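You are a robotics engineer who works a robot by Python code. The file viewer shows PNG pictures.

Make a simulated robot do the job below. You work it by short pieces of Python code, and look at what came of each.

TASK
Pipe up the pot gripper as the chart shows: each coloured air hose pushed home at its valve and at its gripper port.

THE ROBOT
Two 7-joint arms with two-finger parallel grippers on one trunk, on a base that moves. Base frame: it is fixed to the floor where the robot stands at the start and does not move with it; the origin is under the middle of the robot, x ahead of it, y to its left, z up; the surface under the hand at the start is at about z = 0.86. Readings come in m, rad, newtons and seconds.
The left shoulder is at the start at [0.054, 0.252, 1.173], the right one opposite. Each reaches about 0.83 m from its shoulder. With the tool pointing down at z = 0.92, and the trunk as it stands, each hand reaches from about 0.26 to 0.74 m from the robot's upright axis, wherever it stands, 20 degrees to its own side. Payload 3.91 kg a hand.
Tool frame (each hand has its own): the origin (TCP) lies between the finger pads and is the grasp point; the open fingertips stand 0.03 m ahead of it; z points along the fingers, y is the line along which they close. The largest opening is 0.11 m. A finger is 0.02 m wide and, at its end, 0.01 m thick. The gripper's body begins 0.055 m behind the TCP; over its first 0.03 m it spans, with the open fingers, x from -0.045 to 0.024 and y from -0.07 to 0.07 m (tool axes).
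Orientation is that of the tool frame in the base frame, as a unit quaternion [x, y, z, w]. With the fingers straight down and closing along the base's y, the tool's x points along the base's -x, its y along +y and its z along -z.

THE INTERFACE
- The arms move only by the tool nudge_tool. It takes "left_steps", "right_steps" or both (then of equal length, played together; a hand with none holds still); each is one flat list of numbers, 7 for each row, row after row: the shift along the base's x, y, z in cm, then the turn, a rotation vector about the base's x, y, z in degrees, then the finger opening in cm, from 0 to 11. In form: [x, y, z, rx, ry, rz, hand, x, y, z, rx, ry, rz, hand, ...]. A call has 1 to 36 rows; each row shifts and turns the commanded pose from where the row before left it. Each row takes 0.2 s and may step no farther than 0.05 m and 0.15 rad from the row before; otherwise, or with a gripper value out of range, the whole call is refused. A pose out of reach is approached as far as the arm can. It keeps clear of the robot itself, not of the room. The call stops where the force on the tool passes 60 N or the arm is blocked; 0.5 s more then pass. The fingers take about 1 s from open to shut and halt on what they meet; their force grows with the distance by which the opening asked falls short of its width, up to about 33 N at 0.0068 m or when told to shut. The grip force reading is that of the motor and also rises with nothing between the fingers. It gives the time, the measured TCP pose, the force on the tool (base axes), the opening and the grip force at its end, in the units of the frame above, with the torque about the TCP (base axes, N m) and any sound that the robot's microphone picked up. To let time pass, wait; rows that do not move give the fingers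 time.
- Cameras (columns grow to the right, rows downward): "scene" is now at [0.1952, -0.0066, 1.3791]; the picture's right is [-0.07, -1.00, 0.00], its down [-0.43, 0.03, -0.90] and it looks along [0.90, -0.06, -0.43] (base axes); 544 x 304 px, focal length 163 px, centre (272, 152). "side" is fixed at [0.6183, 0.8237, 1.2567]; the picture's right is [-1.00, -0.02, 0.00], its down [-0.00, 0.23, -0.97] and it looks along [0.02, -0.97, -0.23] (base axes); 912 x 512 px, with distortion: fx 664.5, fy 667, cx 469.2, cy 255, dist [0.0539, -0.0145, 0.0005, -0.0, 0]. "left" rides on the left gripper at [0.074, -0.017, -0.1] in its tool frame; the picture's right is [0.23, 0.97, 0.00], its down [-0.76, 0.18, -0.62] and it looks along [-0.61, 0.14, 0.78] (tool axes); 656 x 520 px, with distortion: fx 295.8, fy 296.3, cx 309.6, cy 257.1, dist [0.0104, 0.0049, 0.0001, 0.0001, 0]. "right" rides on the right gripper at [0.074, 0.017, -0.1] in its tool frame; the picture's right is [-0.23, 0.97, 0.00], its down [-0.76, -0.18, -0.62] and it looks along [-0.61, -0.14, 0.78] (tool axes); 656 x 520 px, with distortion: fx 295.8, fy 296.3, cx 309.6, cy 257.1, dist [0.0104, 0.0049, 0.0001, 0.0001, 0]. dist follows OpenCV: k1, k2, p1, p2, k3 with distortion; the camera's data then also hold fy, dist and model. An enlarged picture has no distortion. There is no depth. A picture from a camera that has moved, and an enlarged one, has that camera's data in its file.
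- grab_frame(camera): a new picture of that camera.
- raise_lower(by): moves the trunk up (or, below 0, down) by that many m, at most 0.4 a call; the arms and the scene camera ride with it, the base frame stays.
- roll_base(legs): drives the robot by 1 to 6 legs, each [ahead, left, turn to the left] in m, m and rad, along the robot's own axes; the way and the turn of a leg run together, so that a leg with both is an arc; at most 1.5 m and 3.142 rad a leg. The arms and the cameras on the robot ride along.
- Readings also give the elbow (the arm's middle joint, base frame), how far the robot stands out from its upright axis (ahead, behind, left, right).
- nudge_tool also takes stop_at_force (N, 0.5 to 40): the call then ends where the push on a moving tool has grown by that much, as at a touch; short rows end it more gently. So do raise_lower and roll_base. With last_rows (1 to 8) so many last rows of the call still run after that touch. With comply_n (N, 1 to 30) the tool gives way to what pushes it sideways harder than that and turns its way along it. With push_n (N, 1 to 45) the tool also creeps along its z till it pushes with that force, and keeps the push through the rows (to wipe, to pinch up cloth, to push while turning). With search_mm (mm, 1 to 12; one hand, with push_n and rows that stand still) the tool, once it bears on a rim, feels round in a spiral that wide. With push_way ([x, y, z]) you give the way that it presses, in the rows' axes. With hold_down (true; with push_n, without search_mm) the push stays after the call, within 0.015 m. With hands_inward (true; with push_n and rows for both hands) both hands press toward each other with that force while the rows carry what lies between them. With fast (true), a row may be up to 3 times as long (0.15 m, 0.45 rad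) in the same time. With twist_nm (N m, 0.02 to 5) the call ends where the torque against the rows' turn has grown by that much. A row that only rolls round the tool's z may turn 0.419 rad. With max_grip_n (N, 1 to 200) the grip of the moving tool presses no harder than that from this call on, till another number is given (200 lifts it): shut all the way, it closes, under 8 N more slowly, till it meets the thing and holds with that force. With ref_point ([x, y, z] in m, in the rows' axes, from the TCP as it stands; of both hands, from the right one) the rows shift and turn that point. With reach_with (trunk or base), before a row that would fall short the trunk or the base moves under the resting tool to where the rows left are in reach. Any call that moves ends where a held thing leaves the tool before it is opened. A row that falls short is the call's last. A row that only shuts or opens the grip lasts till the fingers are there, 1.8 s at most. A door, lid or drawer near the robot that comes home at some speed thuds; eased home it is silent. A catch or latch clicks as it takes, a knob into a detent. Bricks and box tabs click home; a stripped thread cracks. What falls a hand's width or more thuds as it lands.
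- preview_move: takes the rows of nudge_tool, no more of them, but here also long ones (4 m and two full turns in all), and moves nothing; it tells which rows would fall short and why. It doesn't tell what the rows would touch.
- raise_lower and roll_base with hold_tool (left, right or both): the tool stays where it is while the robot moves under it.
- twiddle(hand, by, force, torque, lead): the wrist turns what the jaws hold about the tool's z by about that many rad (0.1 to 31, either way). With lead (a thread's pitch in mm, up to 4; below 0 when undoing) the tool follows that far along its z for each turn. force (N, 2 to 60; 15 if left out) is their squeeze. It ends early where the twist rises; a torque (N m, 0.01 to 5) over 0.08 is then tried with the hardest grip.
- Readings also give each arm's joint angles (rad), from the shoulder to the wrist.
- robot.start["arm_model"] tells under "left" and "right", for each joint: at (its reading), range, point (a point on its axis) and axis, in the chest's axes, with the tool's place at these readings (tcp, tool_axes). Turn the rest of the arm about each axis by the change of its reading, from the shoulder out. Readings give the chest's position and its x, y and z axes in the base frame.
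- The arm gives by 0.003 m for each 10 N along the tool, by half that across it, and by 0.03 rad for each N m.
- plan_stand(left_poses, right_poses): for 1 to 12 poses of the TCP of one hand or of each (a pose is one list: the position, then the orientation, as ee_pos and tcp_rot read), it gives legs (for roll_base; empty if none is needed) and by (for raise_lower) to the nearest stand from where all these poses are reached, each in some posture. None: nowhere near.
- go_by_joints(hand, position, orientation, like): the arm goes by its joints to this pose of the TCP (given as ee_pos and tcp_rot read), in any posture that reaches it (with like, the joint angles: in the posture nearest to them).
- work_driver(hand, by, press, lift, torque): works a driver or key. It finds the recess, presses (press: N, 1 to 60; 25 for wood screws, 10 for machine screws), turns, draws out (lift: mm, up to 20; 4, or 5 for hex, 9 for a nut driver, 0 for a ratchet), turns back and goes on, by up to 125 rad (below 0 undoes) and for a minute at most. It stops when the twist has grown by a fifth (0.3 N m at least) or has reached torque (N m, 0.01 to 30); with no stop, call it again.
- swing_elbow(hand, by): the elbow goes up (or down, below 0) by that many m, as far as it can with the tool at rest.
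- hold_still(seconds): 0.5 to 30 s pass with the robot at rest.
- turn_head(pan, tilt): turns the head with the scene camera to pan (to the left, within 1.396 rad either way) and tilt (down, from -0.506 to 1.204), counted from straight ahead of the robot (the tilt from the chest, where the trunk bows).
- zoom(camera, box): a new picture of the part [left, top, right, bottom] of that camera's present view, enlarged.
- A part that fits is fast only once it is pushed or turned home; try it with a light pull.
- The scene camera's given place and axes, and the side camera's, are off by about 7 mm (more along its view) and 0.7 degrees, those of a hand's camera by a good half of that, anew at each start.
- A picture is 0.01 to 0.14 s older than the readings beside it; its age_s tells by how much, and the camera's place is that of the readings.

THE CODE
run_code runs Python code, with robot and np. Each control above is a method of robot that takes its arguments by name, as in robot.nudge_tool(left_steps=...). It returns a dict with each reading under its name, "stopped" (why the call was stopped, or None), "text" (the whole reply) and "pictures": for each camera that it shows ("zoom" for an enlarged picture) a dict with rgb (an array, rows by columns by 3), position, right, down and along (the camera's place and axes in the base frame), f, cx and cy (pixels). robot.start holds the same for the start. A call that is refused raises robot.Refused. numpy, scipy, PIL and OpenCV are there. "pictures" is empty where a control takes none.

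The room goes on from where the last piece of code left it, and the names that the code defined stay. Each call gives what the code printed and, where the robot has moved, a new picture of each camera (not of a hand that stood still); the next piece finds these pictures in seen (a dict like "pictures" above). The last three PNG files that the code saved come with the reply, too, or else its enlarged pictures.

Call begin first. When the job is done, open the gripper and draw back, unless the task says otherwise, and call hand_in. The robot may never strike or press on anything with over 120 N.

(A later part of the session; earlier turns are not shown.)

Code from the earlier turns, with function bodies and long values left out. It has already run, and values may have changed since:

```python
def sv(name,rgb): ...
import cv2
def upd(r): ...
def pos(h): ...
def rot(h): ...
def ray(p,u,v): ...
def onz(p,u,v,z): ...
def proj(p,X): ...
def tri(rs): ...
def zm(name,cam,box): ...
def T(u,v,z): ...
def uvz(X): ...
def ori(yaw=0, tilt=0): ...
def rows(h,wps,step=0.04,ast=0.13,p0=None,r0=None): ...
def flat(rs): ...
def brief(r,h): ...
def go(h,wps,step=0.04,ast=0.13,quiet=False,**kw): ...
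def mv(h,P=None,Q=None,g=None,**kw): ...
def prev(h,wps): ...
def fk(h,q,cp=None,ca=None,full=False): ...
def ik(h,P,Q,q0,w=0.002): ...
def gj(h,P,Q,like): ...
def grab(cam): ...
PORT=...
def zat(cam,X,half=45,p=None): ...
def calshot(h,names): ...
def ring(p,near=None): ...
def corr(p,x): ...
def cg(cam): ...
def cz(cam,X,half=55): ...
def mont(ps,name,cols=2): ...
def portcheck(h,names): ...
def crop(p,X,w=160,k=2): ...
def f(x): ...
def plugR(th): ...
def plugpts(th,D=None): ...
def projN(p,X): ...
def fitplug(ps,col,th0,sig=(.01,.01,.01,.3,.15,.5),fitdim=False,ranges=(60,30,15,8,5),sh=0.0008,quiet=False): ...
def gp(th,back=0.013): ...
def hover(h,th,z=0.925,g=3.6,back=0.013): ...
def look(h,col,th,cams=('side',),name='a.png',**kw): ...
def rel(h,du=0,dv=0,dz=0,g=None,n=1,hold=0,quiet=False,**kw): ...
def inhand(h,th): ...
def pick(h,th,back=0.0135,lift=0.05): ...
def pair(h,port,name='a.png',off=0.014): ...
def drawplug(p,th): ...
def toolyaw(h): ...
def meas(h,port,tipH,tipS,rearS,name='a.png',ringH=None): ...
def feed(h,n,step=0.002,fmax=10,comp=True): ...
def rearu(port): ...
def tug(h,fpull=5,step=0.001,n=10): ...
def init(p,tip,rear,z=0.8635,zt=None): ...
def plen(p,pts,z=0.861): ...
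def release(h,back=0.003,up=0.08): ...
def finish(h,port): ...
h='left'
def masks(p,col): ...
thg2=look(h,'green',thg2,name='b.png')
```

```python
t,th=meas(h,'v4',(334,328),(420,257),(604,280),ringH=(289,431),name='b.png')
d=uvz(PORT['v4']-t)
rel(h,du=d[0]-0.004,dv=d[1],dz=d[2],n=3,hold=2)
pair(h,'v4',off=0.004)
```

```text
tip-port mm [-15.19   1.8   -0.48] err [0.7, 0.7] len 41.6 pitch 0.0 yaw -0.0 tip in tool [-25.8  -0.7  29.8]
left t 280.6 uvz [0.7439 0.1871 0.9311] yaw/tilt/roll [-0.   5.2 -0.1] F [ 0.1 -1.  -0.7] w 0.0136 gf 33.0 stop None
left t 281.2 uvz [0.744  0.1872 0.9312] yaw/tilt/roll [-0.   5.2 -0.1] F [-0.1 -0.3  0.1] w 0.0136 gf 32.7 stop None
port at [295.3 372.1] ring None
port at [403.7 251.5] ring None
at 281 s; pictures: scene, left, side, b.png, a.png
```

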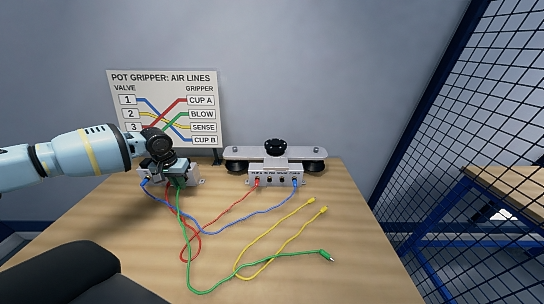

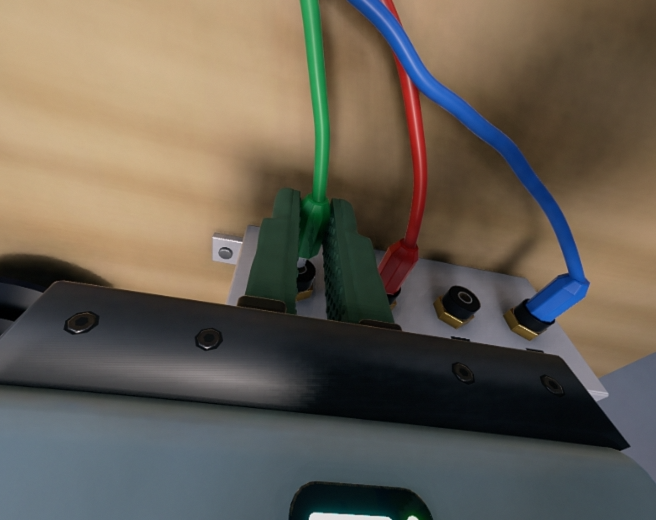

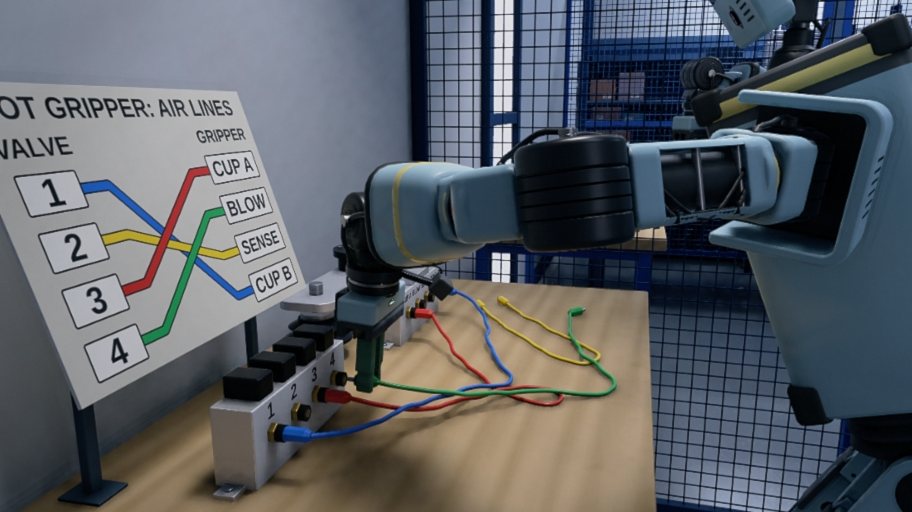

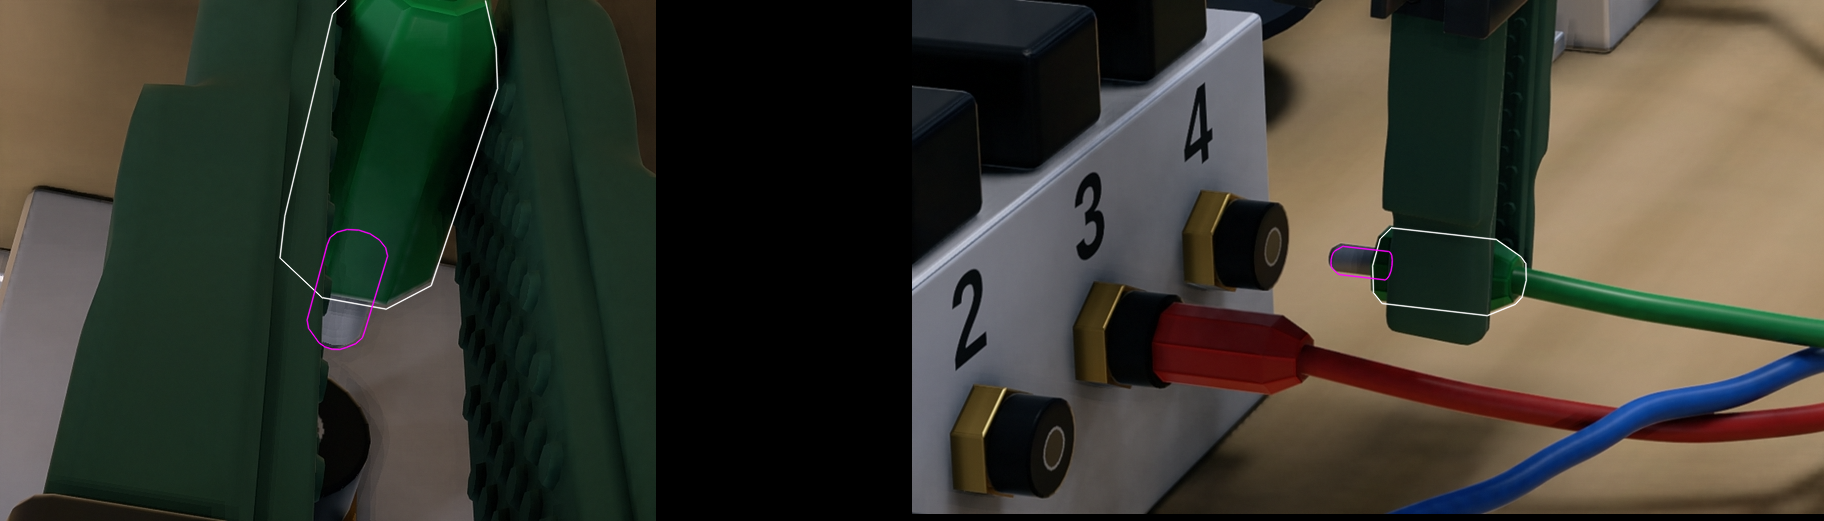

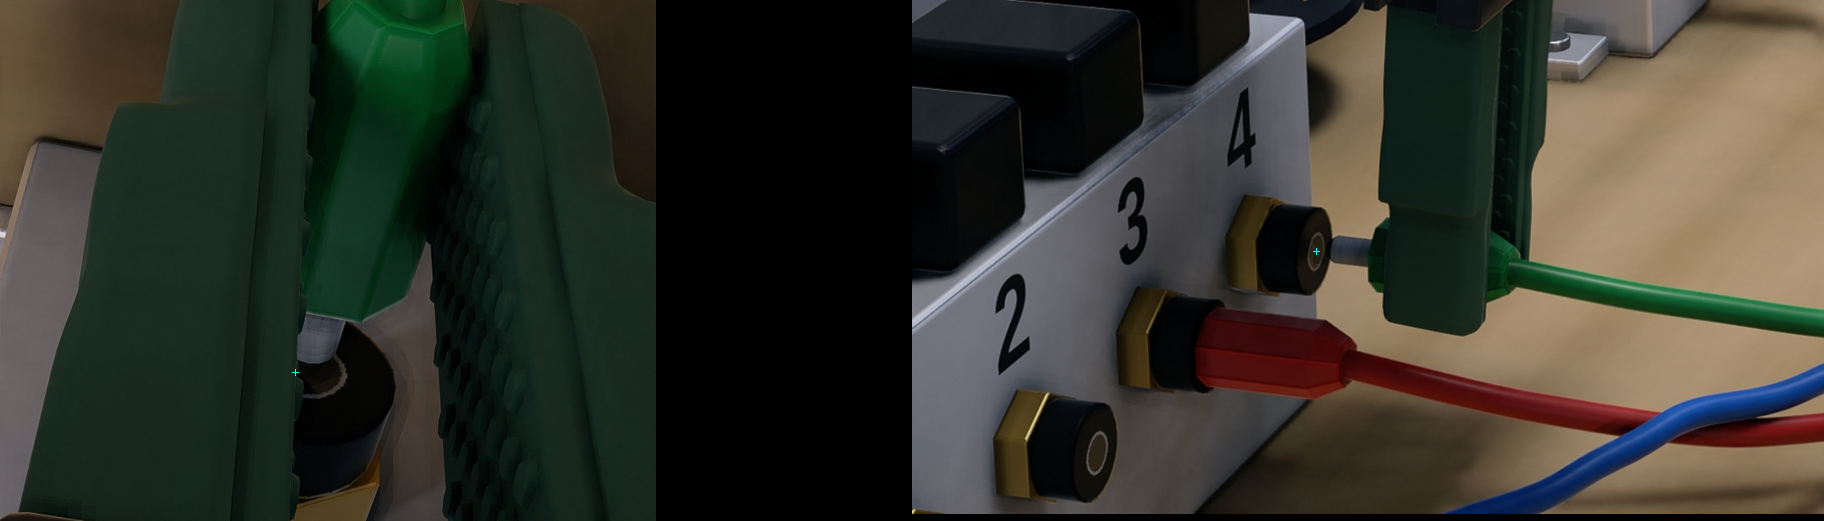

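```python
t,th=meas(h,'v4',(310,345),(418,249),(602,272),ringH=(310,372),name='b.png')
d=uvz(PORT['v4']-t)
rel(h,du=0.0015,dv=d[1],dz=d[2],hold=2)
r=feed(h,12,step=0.0018,fmax=17)
if 'snap' in r['text']: finish(h,'v4')
else: pair(h,'v4',off=0.0)
```

```text
tip-port mm [-3.4  -0.76  0.26] err [0.5, 0.5] len 42.1 pitch 0.2 yaw -0.0 tip in tool [-27.5   0.4  28.5]
left t 281.8 uvz [0.7465 0.1893 0.9307] yaw/tilt/roll [-0.   5.2 -0.1] F [-0.3  0.2 -0.4] w 0.0136 gf 32.9 stop None
0 [747.9 187.9 929.5] F [ 0.  -0.2 -0.3] Tq [-0.01 -0.02  0.  ] 0.0136 []
1 [749.5 187.8 931. ] F [-1.  -0.2  0.7] Tq [-0.01 -0.01 -0.01] 0.0136 []
2 [751.9 188.5 930.3] F [-3.   0.2  0.5] Tq [-0.02  0.05  0.05] 0.0136 []
3 [753.  187.5 931.2] F [-3.4  0.   0.6] Tq [0.01 0.05 0.03] 0.0136 []
4 [754.8 188.5 930.8] F [-4.3 -0.2 -0.3] Tq [ 0.02  0.08 -0.01] 0.0136 []
5 [754.3 188.3 931. ] F [-6.1 -0.   0.8] Tq [0.01 0.09 0.01] 0.0136 []
6 [755.4 188.5 930.7] F [-9.5 -0.4  0.8] Tq [-0.05  0.17  0.01] 0.0136 []
7 [755.5 188.  932. ] F [-12.6  -0.8   1. ] Tq [-0.01  0.22 -0.01] 0.0136 []
8 [758.1 187.9 931.2] F [-9.2 -0.   0.8] Tq [-0.01  0.17  0.02] 0.0136 ['heard: snap']
0 [758.4 187.9 931.2] F [-9.1 -0.3  0.6] Tq [-0.02  0.16  0.04] 0.0136 []
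1 [758.5 187.8 931.3] F [-11.9   0.    1.1] Tq [0.03 0.23 0.04] 0.0136 []
2 [758.6 187.8 931.3] F [-11.3  -0.2  -0.9] Tq [ 0.03  0.25 -0.04] 0.0136 []
3 [760.2 187.8 931.8] F [-13.8  -0.4  -0.5] Tq [-0.01  0.34 -0.02] 0.0136 []
4 [760.2 187.8 931.8] F [-16.8  -0.5   1.4] Tq [0.01 0.28 0.03] 0.0136 []
tug [760.1 187.7 931.8] [-13.9  -0.1   1.4] []
tug [760.1 187.7 931.7] [-11.9   0.2   0.8] []
tug [760.  187.7 931.6] [-7.7  1.8  0.8] []
tug [759.9 187.8 931.6] [-5.3  0.2 -0. ] []
tug [759.9 187.6 931.6] [-2.9  1.8  0. ] []
tug [759.8 187.7 931.5] [ 1.9  0.5 -1. ] []
tug [759.7 187.7 931.4] [ 5.3  0.6 -0.7] []
left t 301.7 uvz [0.7598 0.1877 0.9315] yaw/tilt/roll [0.2 4.8 0.1] F [-1.3  0.   0.2] w 0.0136 gf 33.4 stop None
left t 305.1 uvz [0.739  0.1857 1.0122] yaw/tilt/roll [0.2 4.8 0.1] F [ 0.4 -0.1  0. ] w 0.0296 gf 0.0 stop None
at 305 s; pictures: scene, left, side, b.png
```

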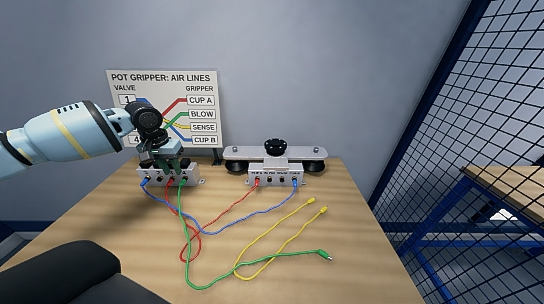

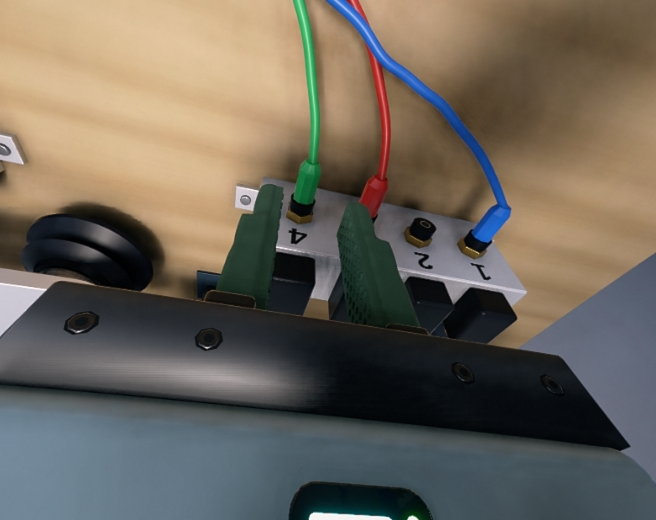

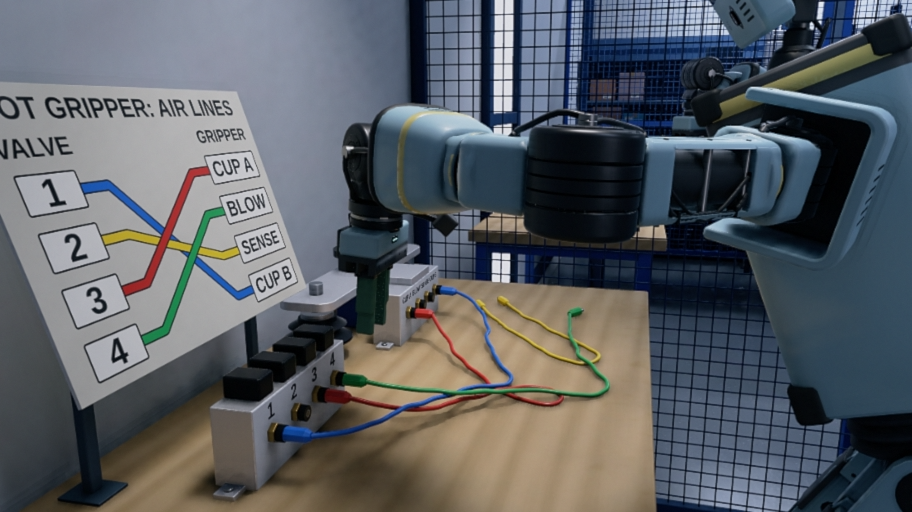

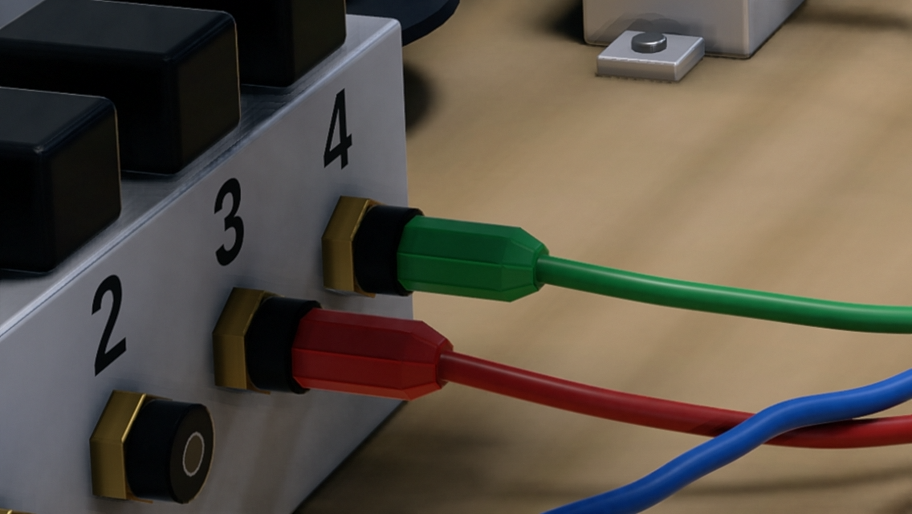

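```python
p=cg('scene'); thg1=init(p,(331,259),(320,251)); print(thg1,np.degrees(thg1[3]))
go(h,[(T(0.66,0.10,1.08),ori(-20),3.6),(T(0.53,-0.27,1.04),ori(-115),3.6)])
p=cg(h); print(proj(p,T(*thg1[:3])))
```

```text
[ 0.5201 -0.3198  0.8635 -2.2773  0.      0.    ] -130.47686868848342
left t 309.0 uvz [ 0.5297 -0.2697  1.0401] yaw/tilt/roll [-114.9   -0.1   -0.1] F [0.3 0.6 0.3] w 0.0357 gf 0.1 stop None
[311.465  187.0862]
at 309 s; pictures: scene, left, side
```

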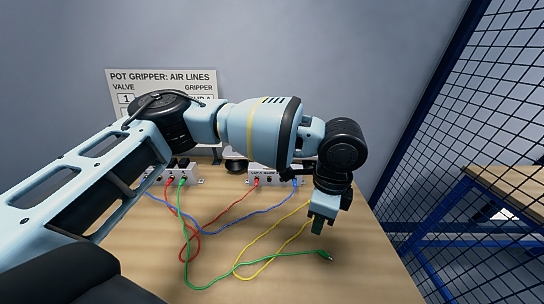

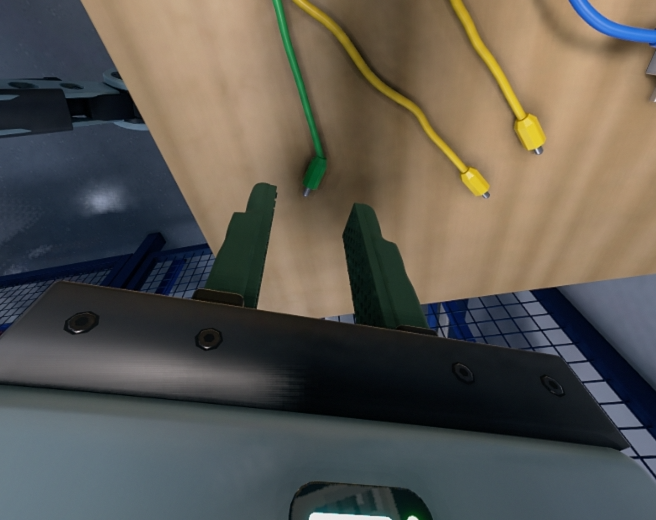

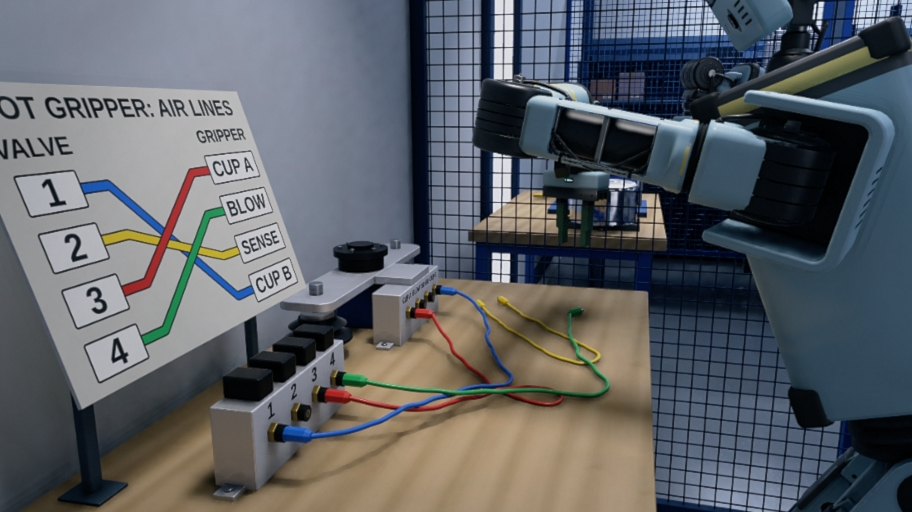

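```python
thg1=init(p,(305,196),(321,157)); thg1=look(h,'green',thg1,name='b.png')
hover(h,thg1,z=0.93)
thg1=look(h,'green',thg1)
```

```text
plug face uvz [ 0.5204 -0.3184  0.8631] yaw/pitch/roll [-123.2   -1.     4.9] n [84, 41] sd [0.41 0.68 1.2 ] [0.6 1.3 1.2] shift [ 0.2 -0.1  2.1 -0.8] 
left t 311.1 uvz [ 0.5259 -0.3071  0.9293] yaw/tilt/roll [-123.2   -0.1    0.3] F [ 0.4 -0.1 -0.5] w 0.0357 gf 0.1 stop None
plug face uvz [ 0.5195 -0.3174  0.8624] yaw/pitch/roll [-124.3   -1.     4. ] n [98, 39] sd [0.38 0.4  0.58] [0.3 1.2 0.9] shift [ 0.1 -0.2  1.6 -1.6]
at 312 s; pictures: scene, left, side, b.png, a.png
```

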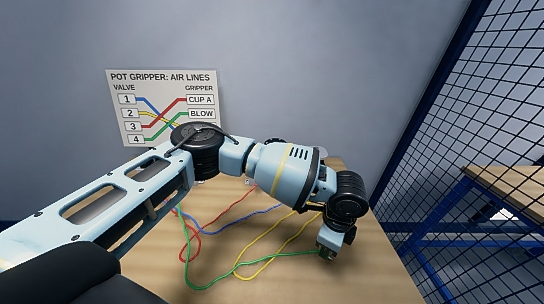

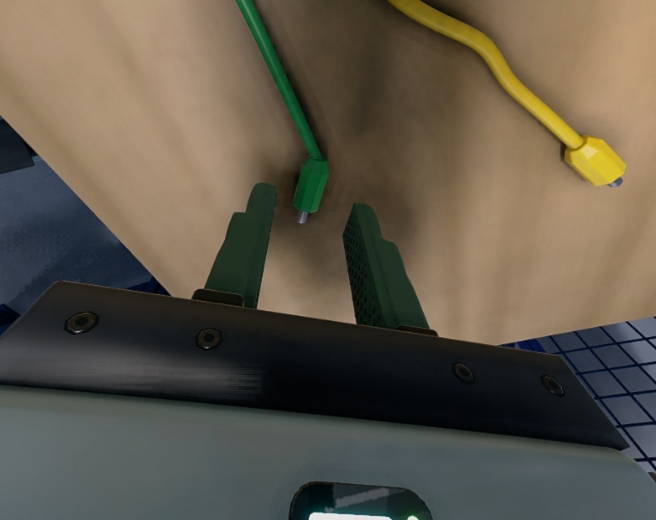

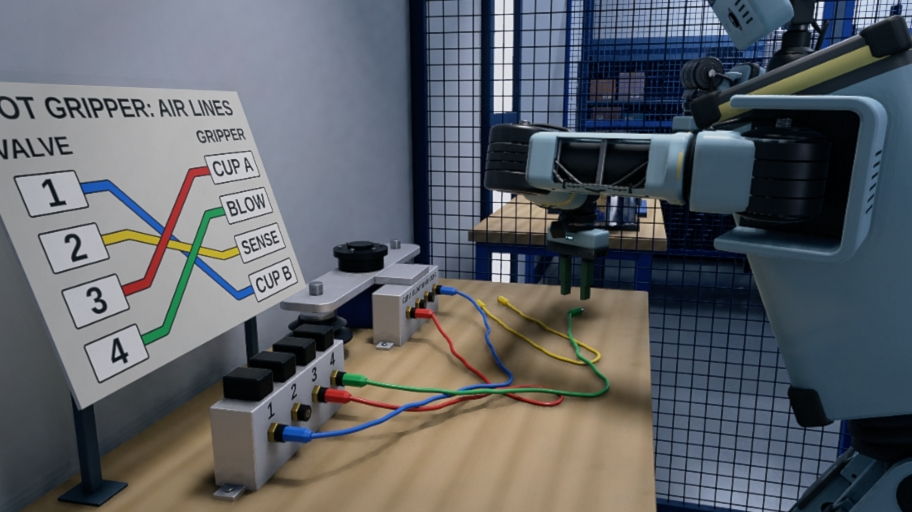

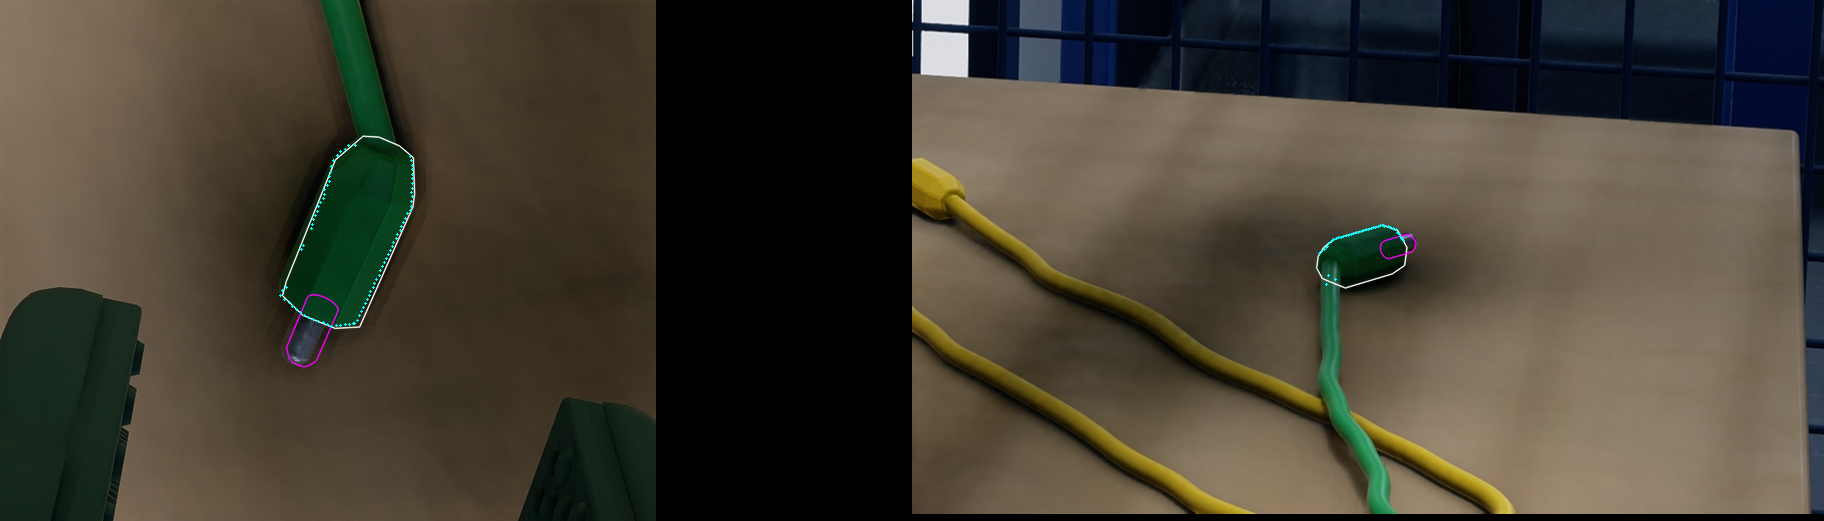

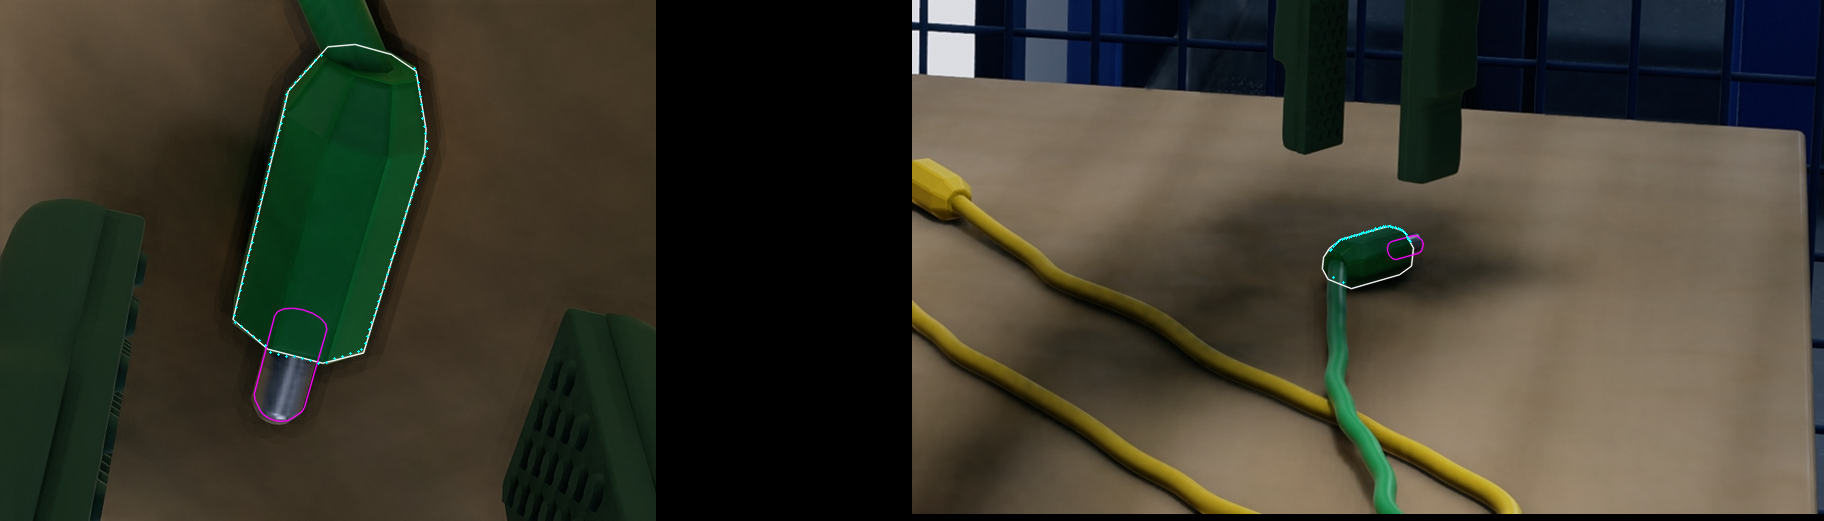

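```python
th=pick(h,thg1,back=0.014,lift=0.05)
go(h,[(T(0.55,-0.27,1.03),ori(-100),0),(T(0.63,-0.19,1.06),ori(-40),0),(T(0.70,-0.152,0.99),ori(0,1),0)],step=0.015)
go(h,[(T(0.722,-0.1518,0.955),ori(0,1),0),(T(0.736,-0.1518,0.9325),ori(0,1),0),(None,None,0)],step=0.012)
pair(h,'BL')
```

```text
left t 313.8 uvz [ 0.5278 -0.3059  0.8897] yaw/tilt/roll [-124.3    0.3   -0.1] F [0.  0.  0.1] w 0.0357 gf 0.4 stop stopped in row 6 (left hand): the force on the tool changed by as much as was asked; the commanded pose now lies on the row's line, as far along as the tool got
   ! stopped in row 6 (left hand): the force on the tool changed by as much as was asked; the commanded pose now lies on the row's line, as far along as the tool got
left t 315.7 uvz [ 0.5295 -0.3066  0.891 ] yaw/tilt/roll [-124.3    0.3   -0.1] F [-0.6 -0.2  0.5] w 0.0136 gf 32.8 stop None
left t 317.0 uvz [ 0.5275 -0.3062  0.9399] yaw/tilt/roll [-124.3    0.3   -0.1] F [-0.4  0.  -0.2] w 0.0136 gf 32.5 stop None
left t 322.3 uvz [ 0.7008 -0.1511  0.99  ] yaw/tilt/roll [-0.3  0.9 -0.1] F [ 0.4 -0.1  0.1] w 0.0137 gf 32.7 stop None
left t 324.1 uvz [ 0.7366 -0.153   0.9339] yaw/tilt/roll [ 0.3  0.9 -0.1] F [-0.6  0.3  0.5] w 0.0137 gf 33.0 stop None
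left t 324.6 uvz [ 0.7366 -0.1528  0.9337] yaw/tilt/roll [ 0.3  0.9 -0.1] F [-0.3  0.5  0.1] w 0.0137 gf 33.1 stop None
port at [274.  447.1] ring None
port at [384.5 251.4] ring None
at 325 s; pictures: scene, left, side, a.png
```

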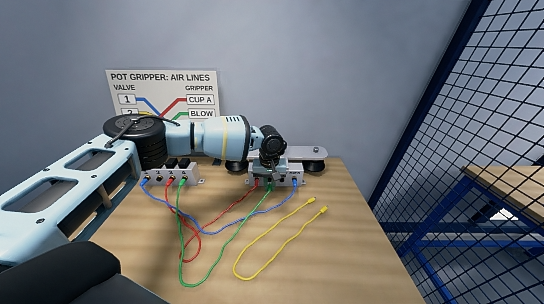

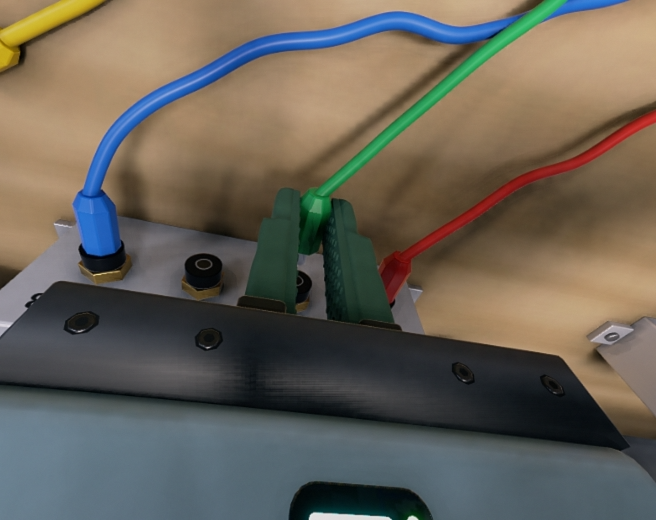

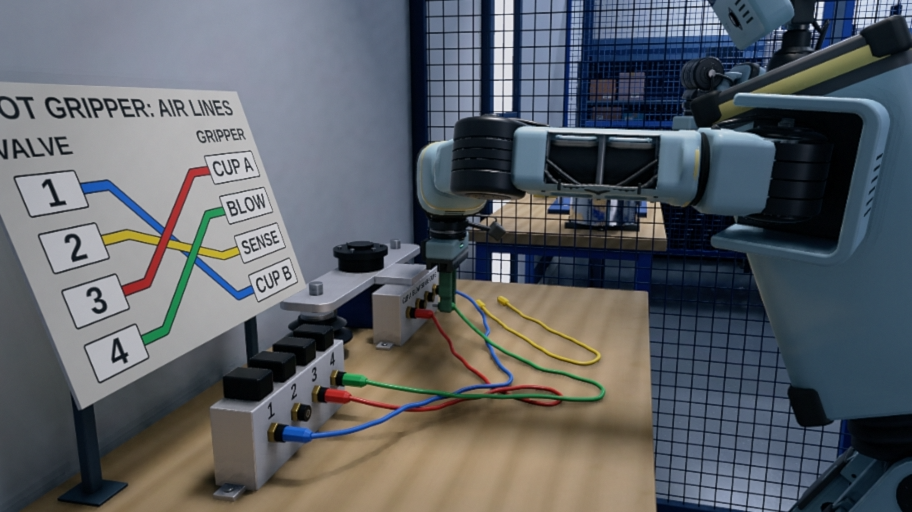

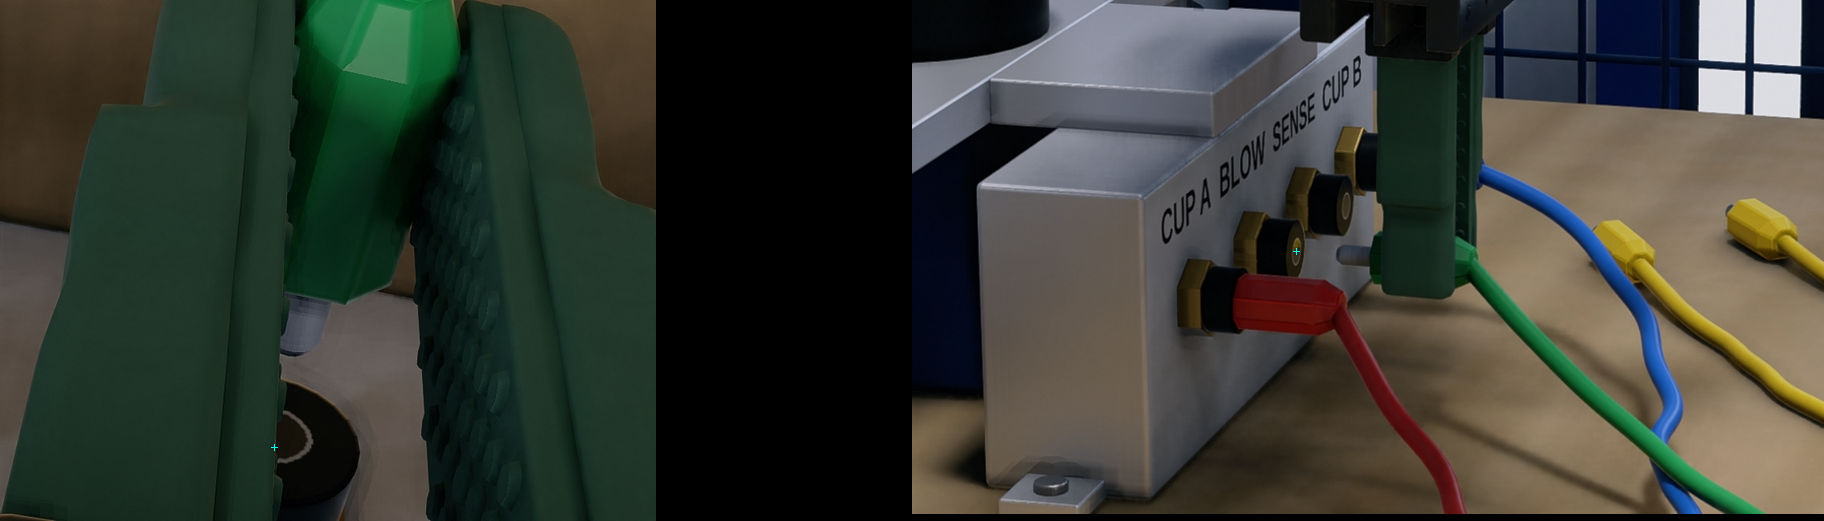

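```python
t,th=meas(h,'BL',(294,336),(426,254),(560,264),ringH=(279,437),name='b.png')
d=uvz(PORT['BL']-t)
rel(h,du=d[0]-0.004,dv=d[1],dz=d[2],n=3,hold=2)
pair(h,'BL',off=0.004)
```

```text
tip-port mm [-13.06  -1.25  -0.52] err [0.6, 0.6] len 40.8 pitch -0.9 yaw 0.3 tip in tool [-27.3  -0.3  29.7]
left t 325.7 uvz [ 0.7444 -0.1516  0.9336] yaw/tilt/roll [ 0.3  0.9 -0.1] F [ 0.6  0.2 -0.2] w 0.0137 gf 33.0 stop None
left t 326.2 uvz [ 0.7443 -0.1516  0.9336] yaw/tilt/roll [ 0.3  0.9 -0.1] F [-0.1 -0.2  0.1] w 0.0136 gf 32.7 stop None
port at [295.2 377.9] ring None
port at [416.9 253.9] ring None
at 326 s; pictures: scene, left, side, b.png, a.png
```

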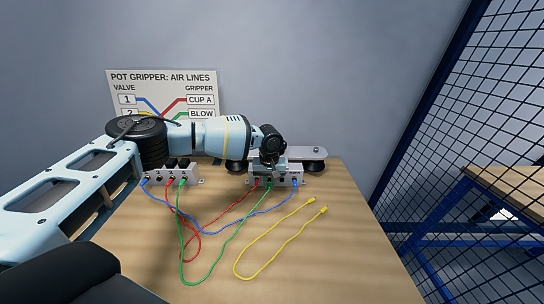

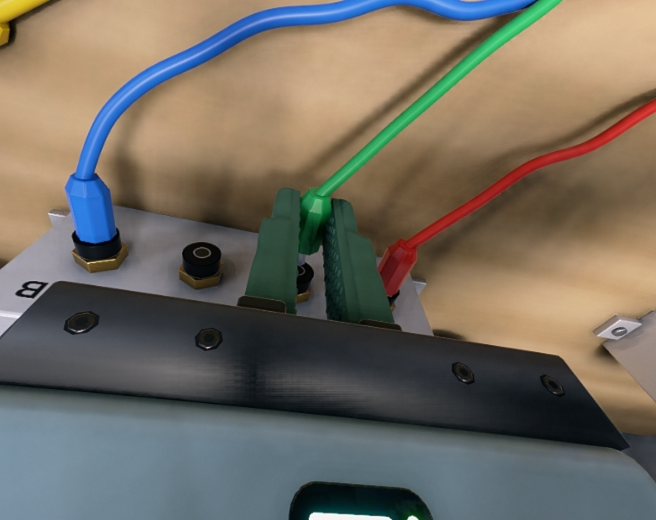

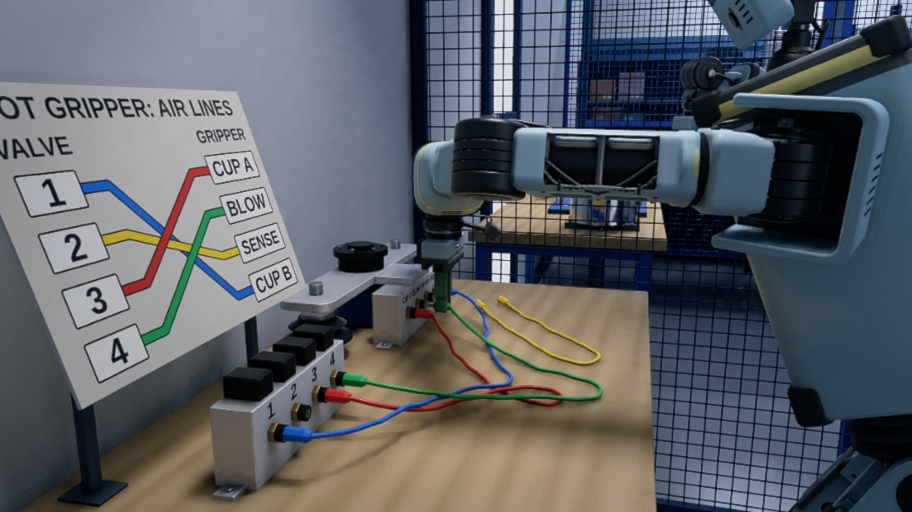

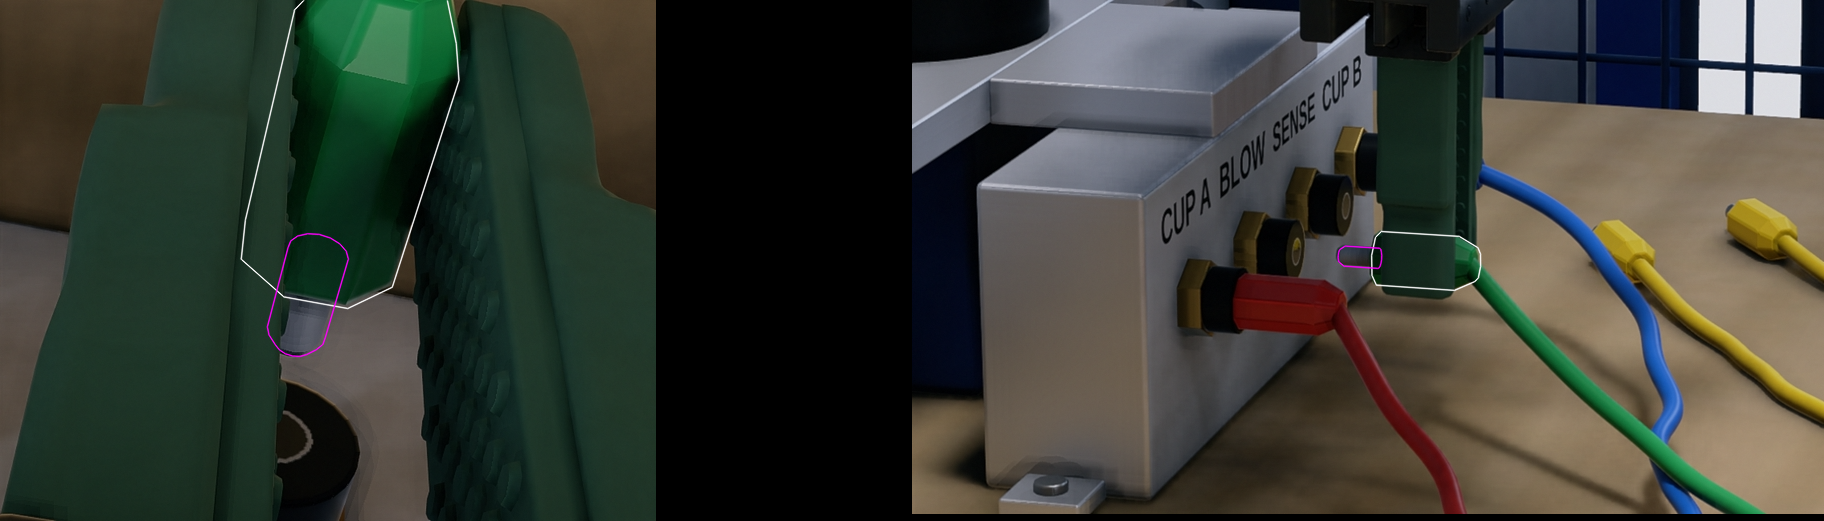

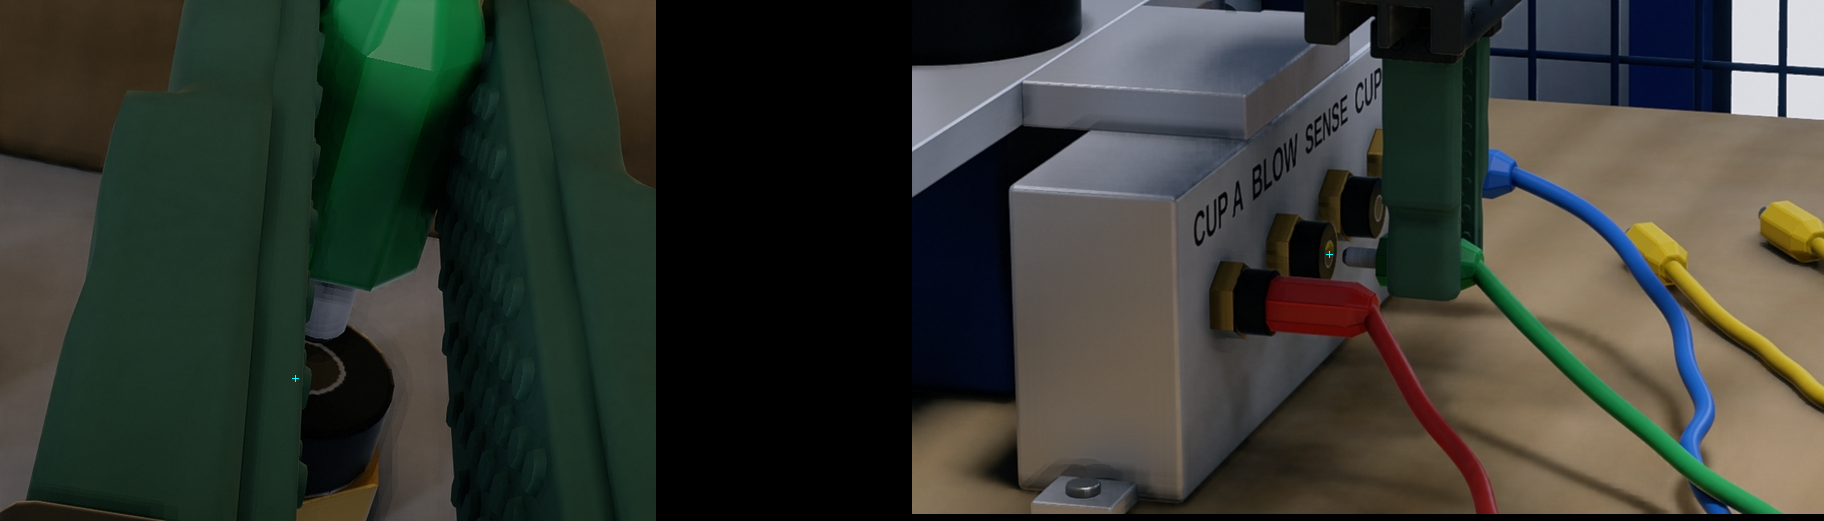

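```python
t,th=meas(h,'BL',(319,321),(432,256),(566,266),ringH=(310,368),name='b.png')
d=uvz(PORT['BL']-t)
rel(h,du=0.0025,dv=d[1],dz=d[2]-0.0002,hold=2)
r=feed(h,12,step=0.0018,fmax=17)
if 'snap' in r['text']: finish(h,'BL')
else: pair(h,'BL',off=0.0)
```

```text
tip-port mm [-5.12 -0.24 -0.71] err [0.6, 0.6] len 40.9 pitch -0.8 yaw 0.3 tip in tool [-27.5  -0.5  29.8]
left t 326.9 uvz [ 0.7472 -0.1515  0.9333] yaw/tilt/roll [ 0.3  0.9 -0.1] F [ 0.9 -0.5 -1.7] w 0.0136 gf 33.5 stop None
0 [ 750.1 -151.4  932.6] F [-0.3  0.2  0.1] Tq [ 0.01 -0.02  0.  ] 0.0136 []
1 [ 751.5 -151.6  934.1] F [-1.  -2.3 -1.4] Tq [-0.06  0.09 -0.07] 0.0136 []
2 [ 751.  -151.5  932.8] F [-2.6 -2.2 -0.7] Tq [-0.03  0.08 -0.07] 0.0136 []
3 [ 753.1 -151.5  933.2] F [-3.3 -2.  -0.5] Tq [-0.03  0.12 -0.04] 0.0136 []
4 [ 755.  -152.8  932.5] F [-4.  -0.4 -0.3] Tq [-0.    0.11  0.01] 0.0136 []
5 [ 755.4 -153.2  934.3] F [-6.5  0.7  1.8] Tq [0.03 0.12 0.03] 0.0136 []
6 [ 757.  -152.1  933.7] F [-7.8  0.9  0.4] Tq [0.01 0.19 0.04] 0.0136 []
7 [ 755.9 -152.   934.6] F [-10.8   0.1  -0.2] Tq [0.03 0.21 0.01] 0.0136 []
8 [ 759.4 -153.1  933.6] F [-10.4   0.8   0.1] Tq [ 0.01  0.22 -0.02] 0.0136 []
9 [ 761.5 -152.8  933.9] F [-9.1 -0.3 -0.2] Tq [0.   0.18 0.02] 0.0136 ['heard: snap']
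0 [ 761.8 -152.8  933.9] F [-9.7  0.2 -0. ] Tq [-0.02  0.22 -0.03] 0.0136 []
1 [ 761.8 -152.9  933.9] F [-12.2   0.7   0.4] Tq [0.02 0.26 0.01] 0.0136 []
2 [ 761.9 -152.8  934. ] F [-15.1   1.2   0.9] Tq [-0.02  0.26  0.04] 0.0136 []
tug [ 761.9 -152.8  933.9] [-12.7   0.8   0.3] []
tug [ 761.8 -152.9  933.8] [-8.5 -0.2 -0.2] []
tug [ 761.7 -152.8  933.8] [-5.9 -0.6 -0.4] []
tug [ 761.6 -152.8  933.7] [-2.1 -1.5 -0.9] []
tug [ 761.6 -152.8  933.6] [ 0.2 -2.6 -0.9] []
tug [ 761.5 -152.7  933.5] [ 4.2 -3.7 -1.2] []
tug [ 761.4 -152.8  933.5] [ 6.2 -4.2 -1.3] []
left t 345.8 uvz [ 0.7615 -0.1528  0.9336] yaw/tilt/roll [0.1 0.9 0.1] F [ 2.2 -1.  -0.5] w 0.0136 gf 32.6 stop None
left t 348.9 uvz [ 0.7375 -0.151   1.0151] yaw/tilt/roll [0.1 1.1 0.1] F [ 1.9 -0.5 -0.1] w 0.0294 gf 0.1 stop None
at 349 s; pictures: scene, left, side, b.png
```

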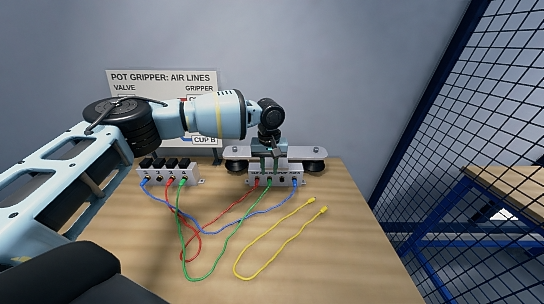

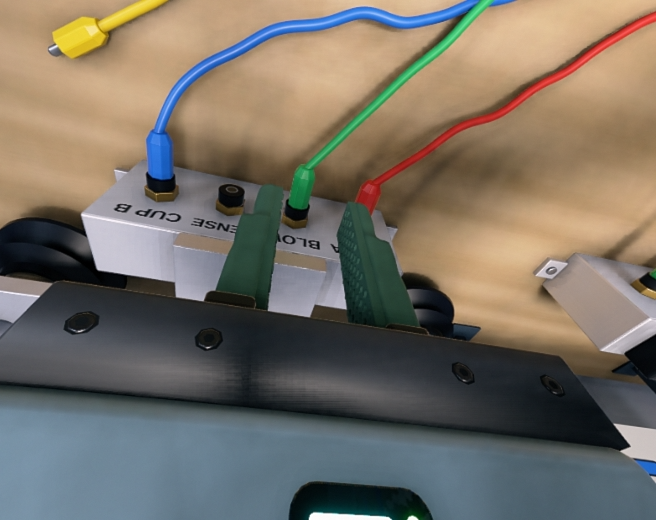

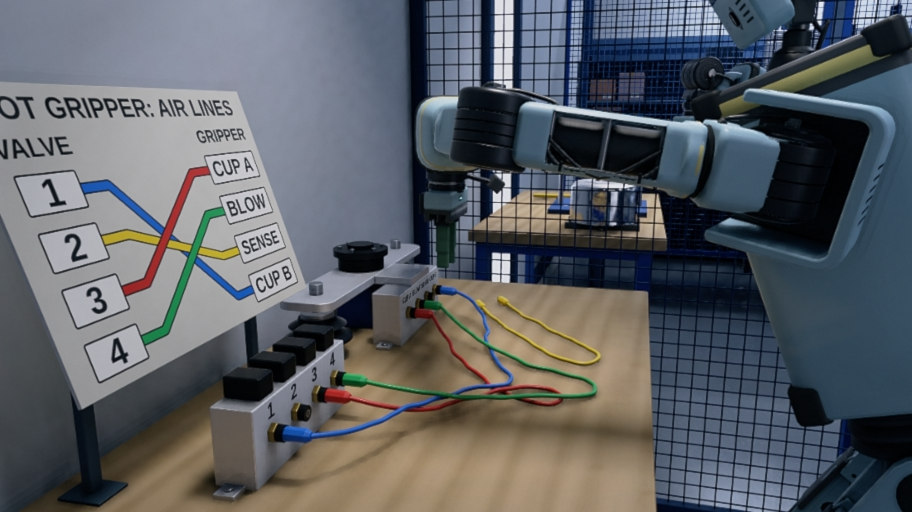

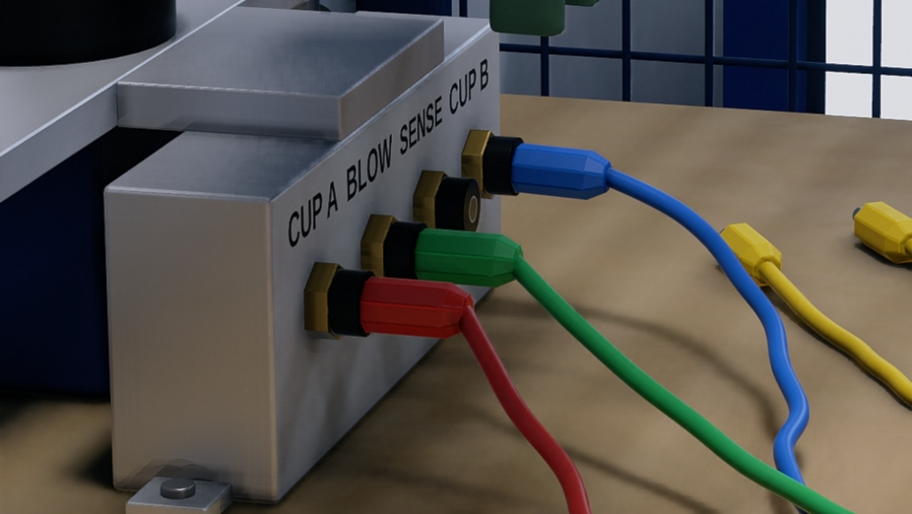

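```python
p=cg(h); thy2=init(p,(50,50),(104,26)); thy2=look(h,'yellow',thy2,name='b.png')
hover(h,thy2,z=0.935)
thy2=look(h,'yellow',thy2)
```

```text
plug face uvz [ 0.7195 -0.3242  0.8625] yaw/pitch/roll [-57.6   1.5  -3.2] n [109, 36] sd [0.39 0.71 0.8 ] [0.3 1.4 0.9] shift [-0.  -0.2 -2.7  0.3] 
left t 352.3 uvz [ 0.7135 -0.3145  0.9357] yaw/tilt/roll [-57.6  -0.2   0. ] F [-0.4  0.  -0.4] w 0.0357 gf 0.1 stop None
plug face uvz [ 0.7209 -0.3205  0.864 ] yaw/pitch/roll [-57.7   2.   -2.7] n [102, 35] sd [0.38 0.39 0.58] [0.2 1.4 1.2] shift [-0.1  0.1 -0.6  1.1]
at 353 s; pictures: scene, left, side, b.png, a.png
```

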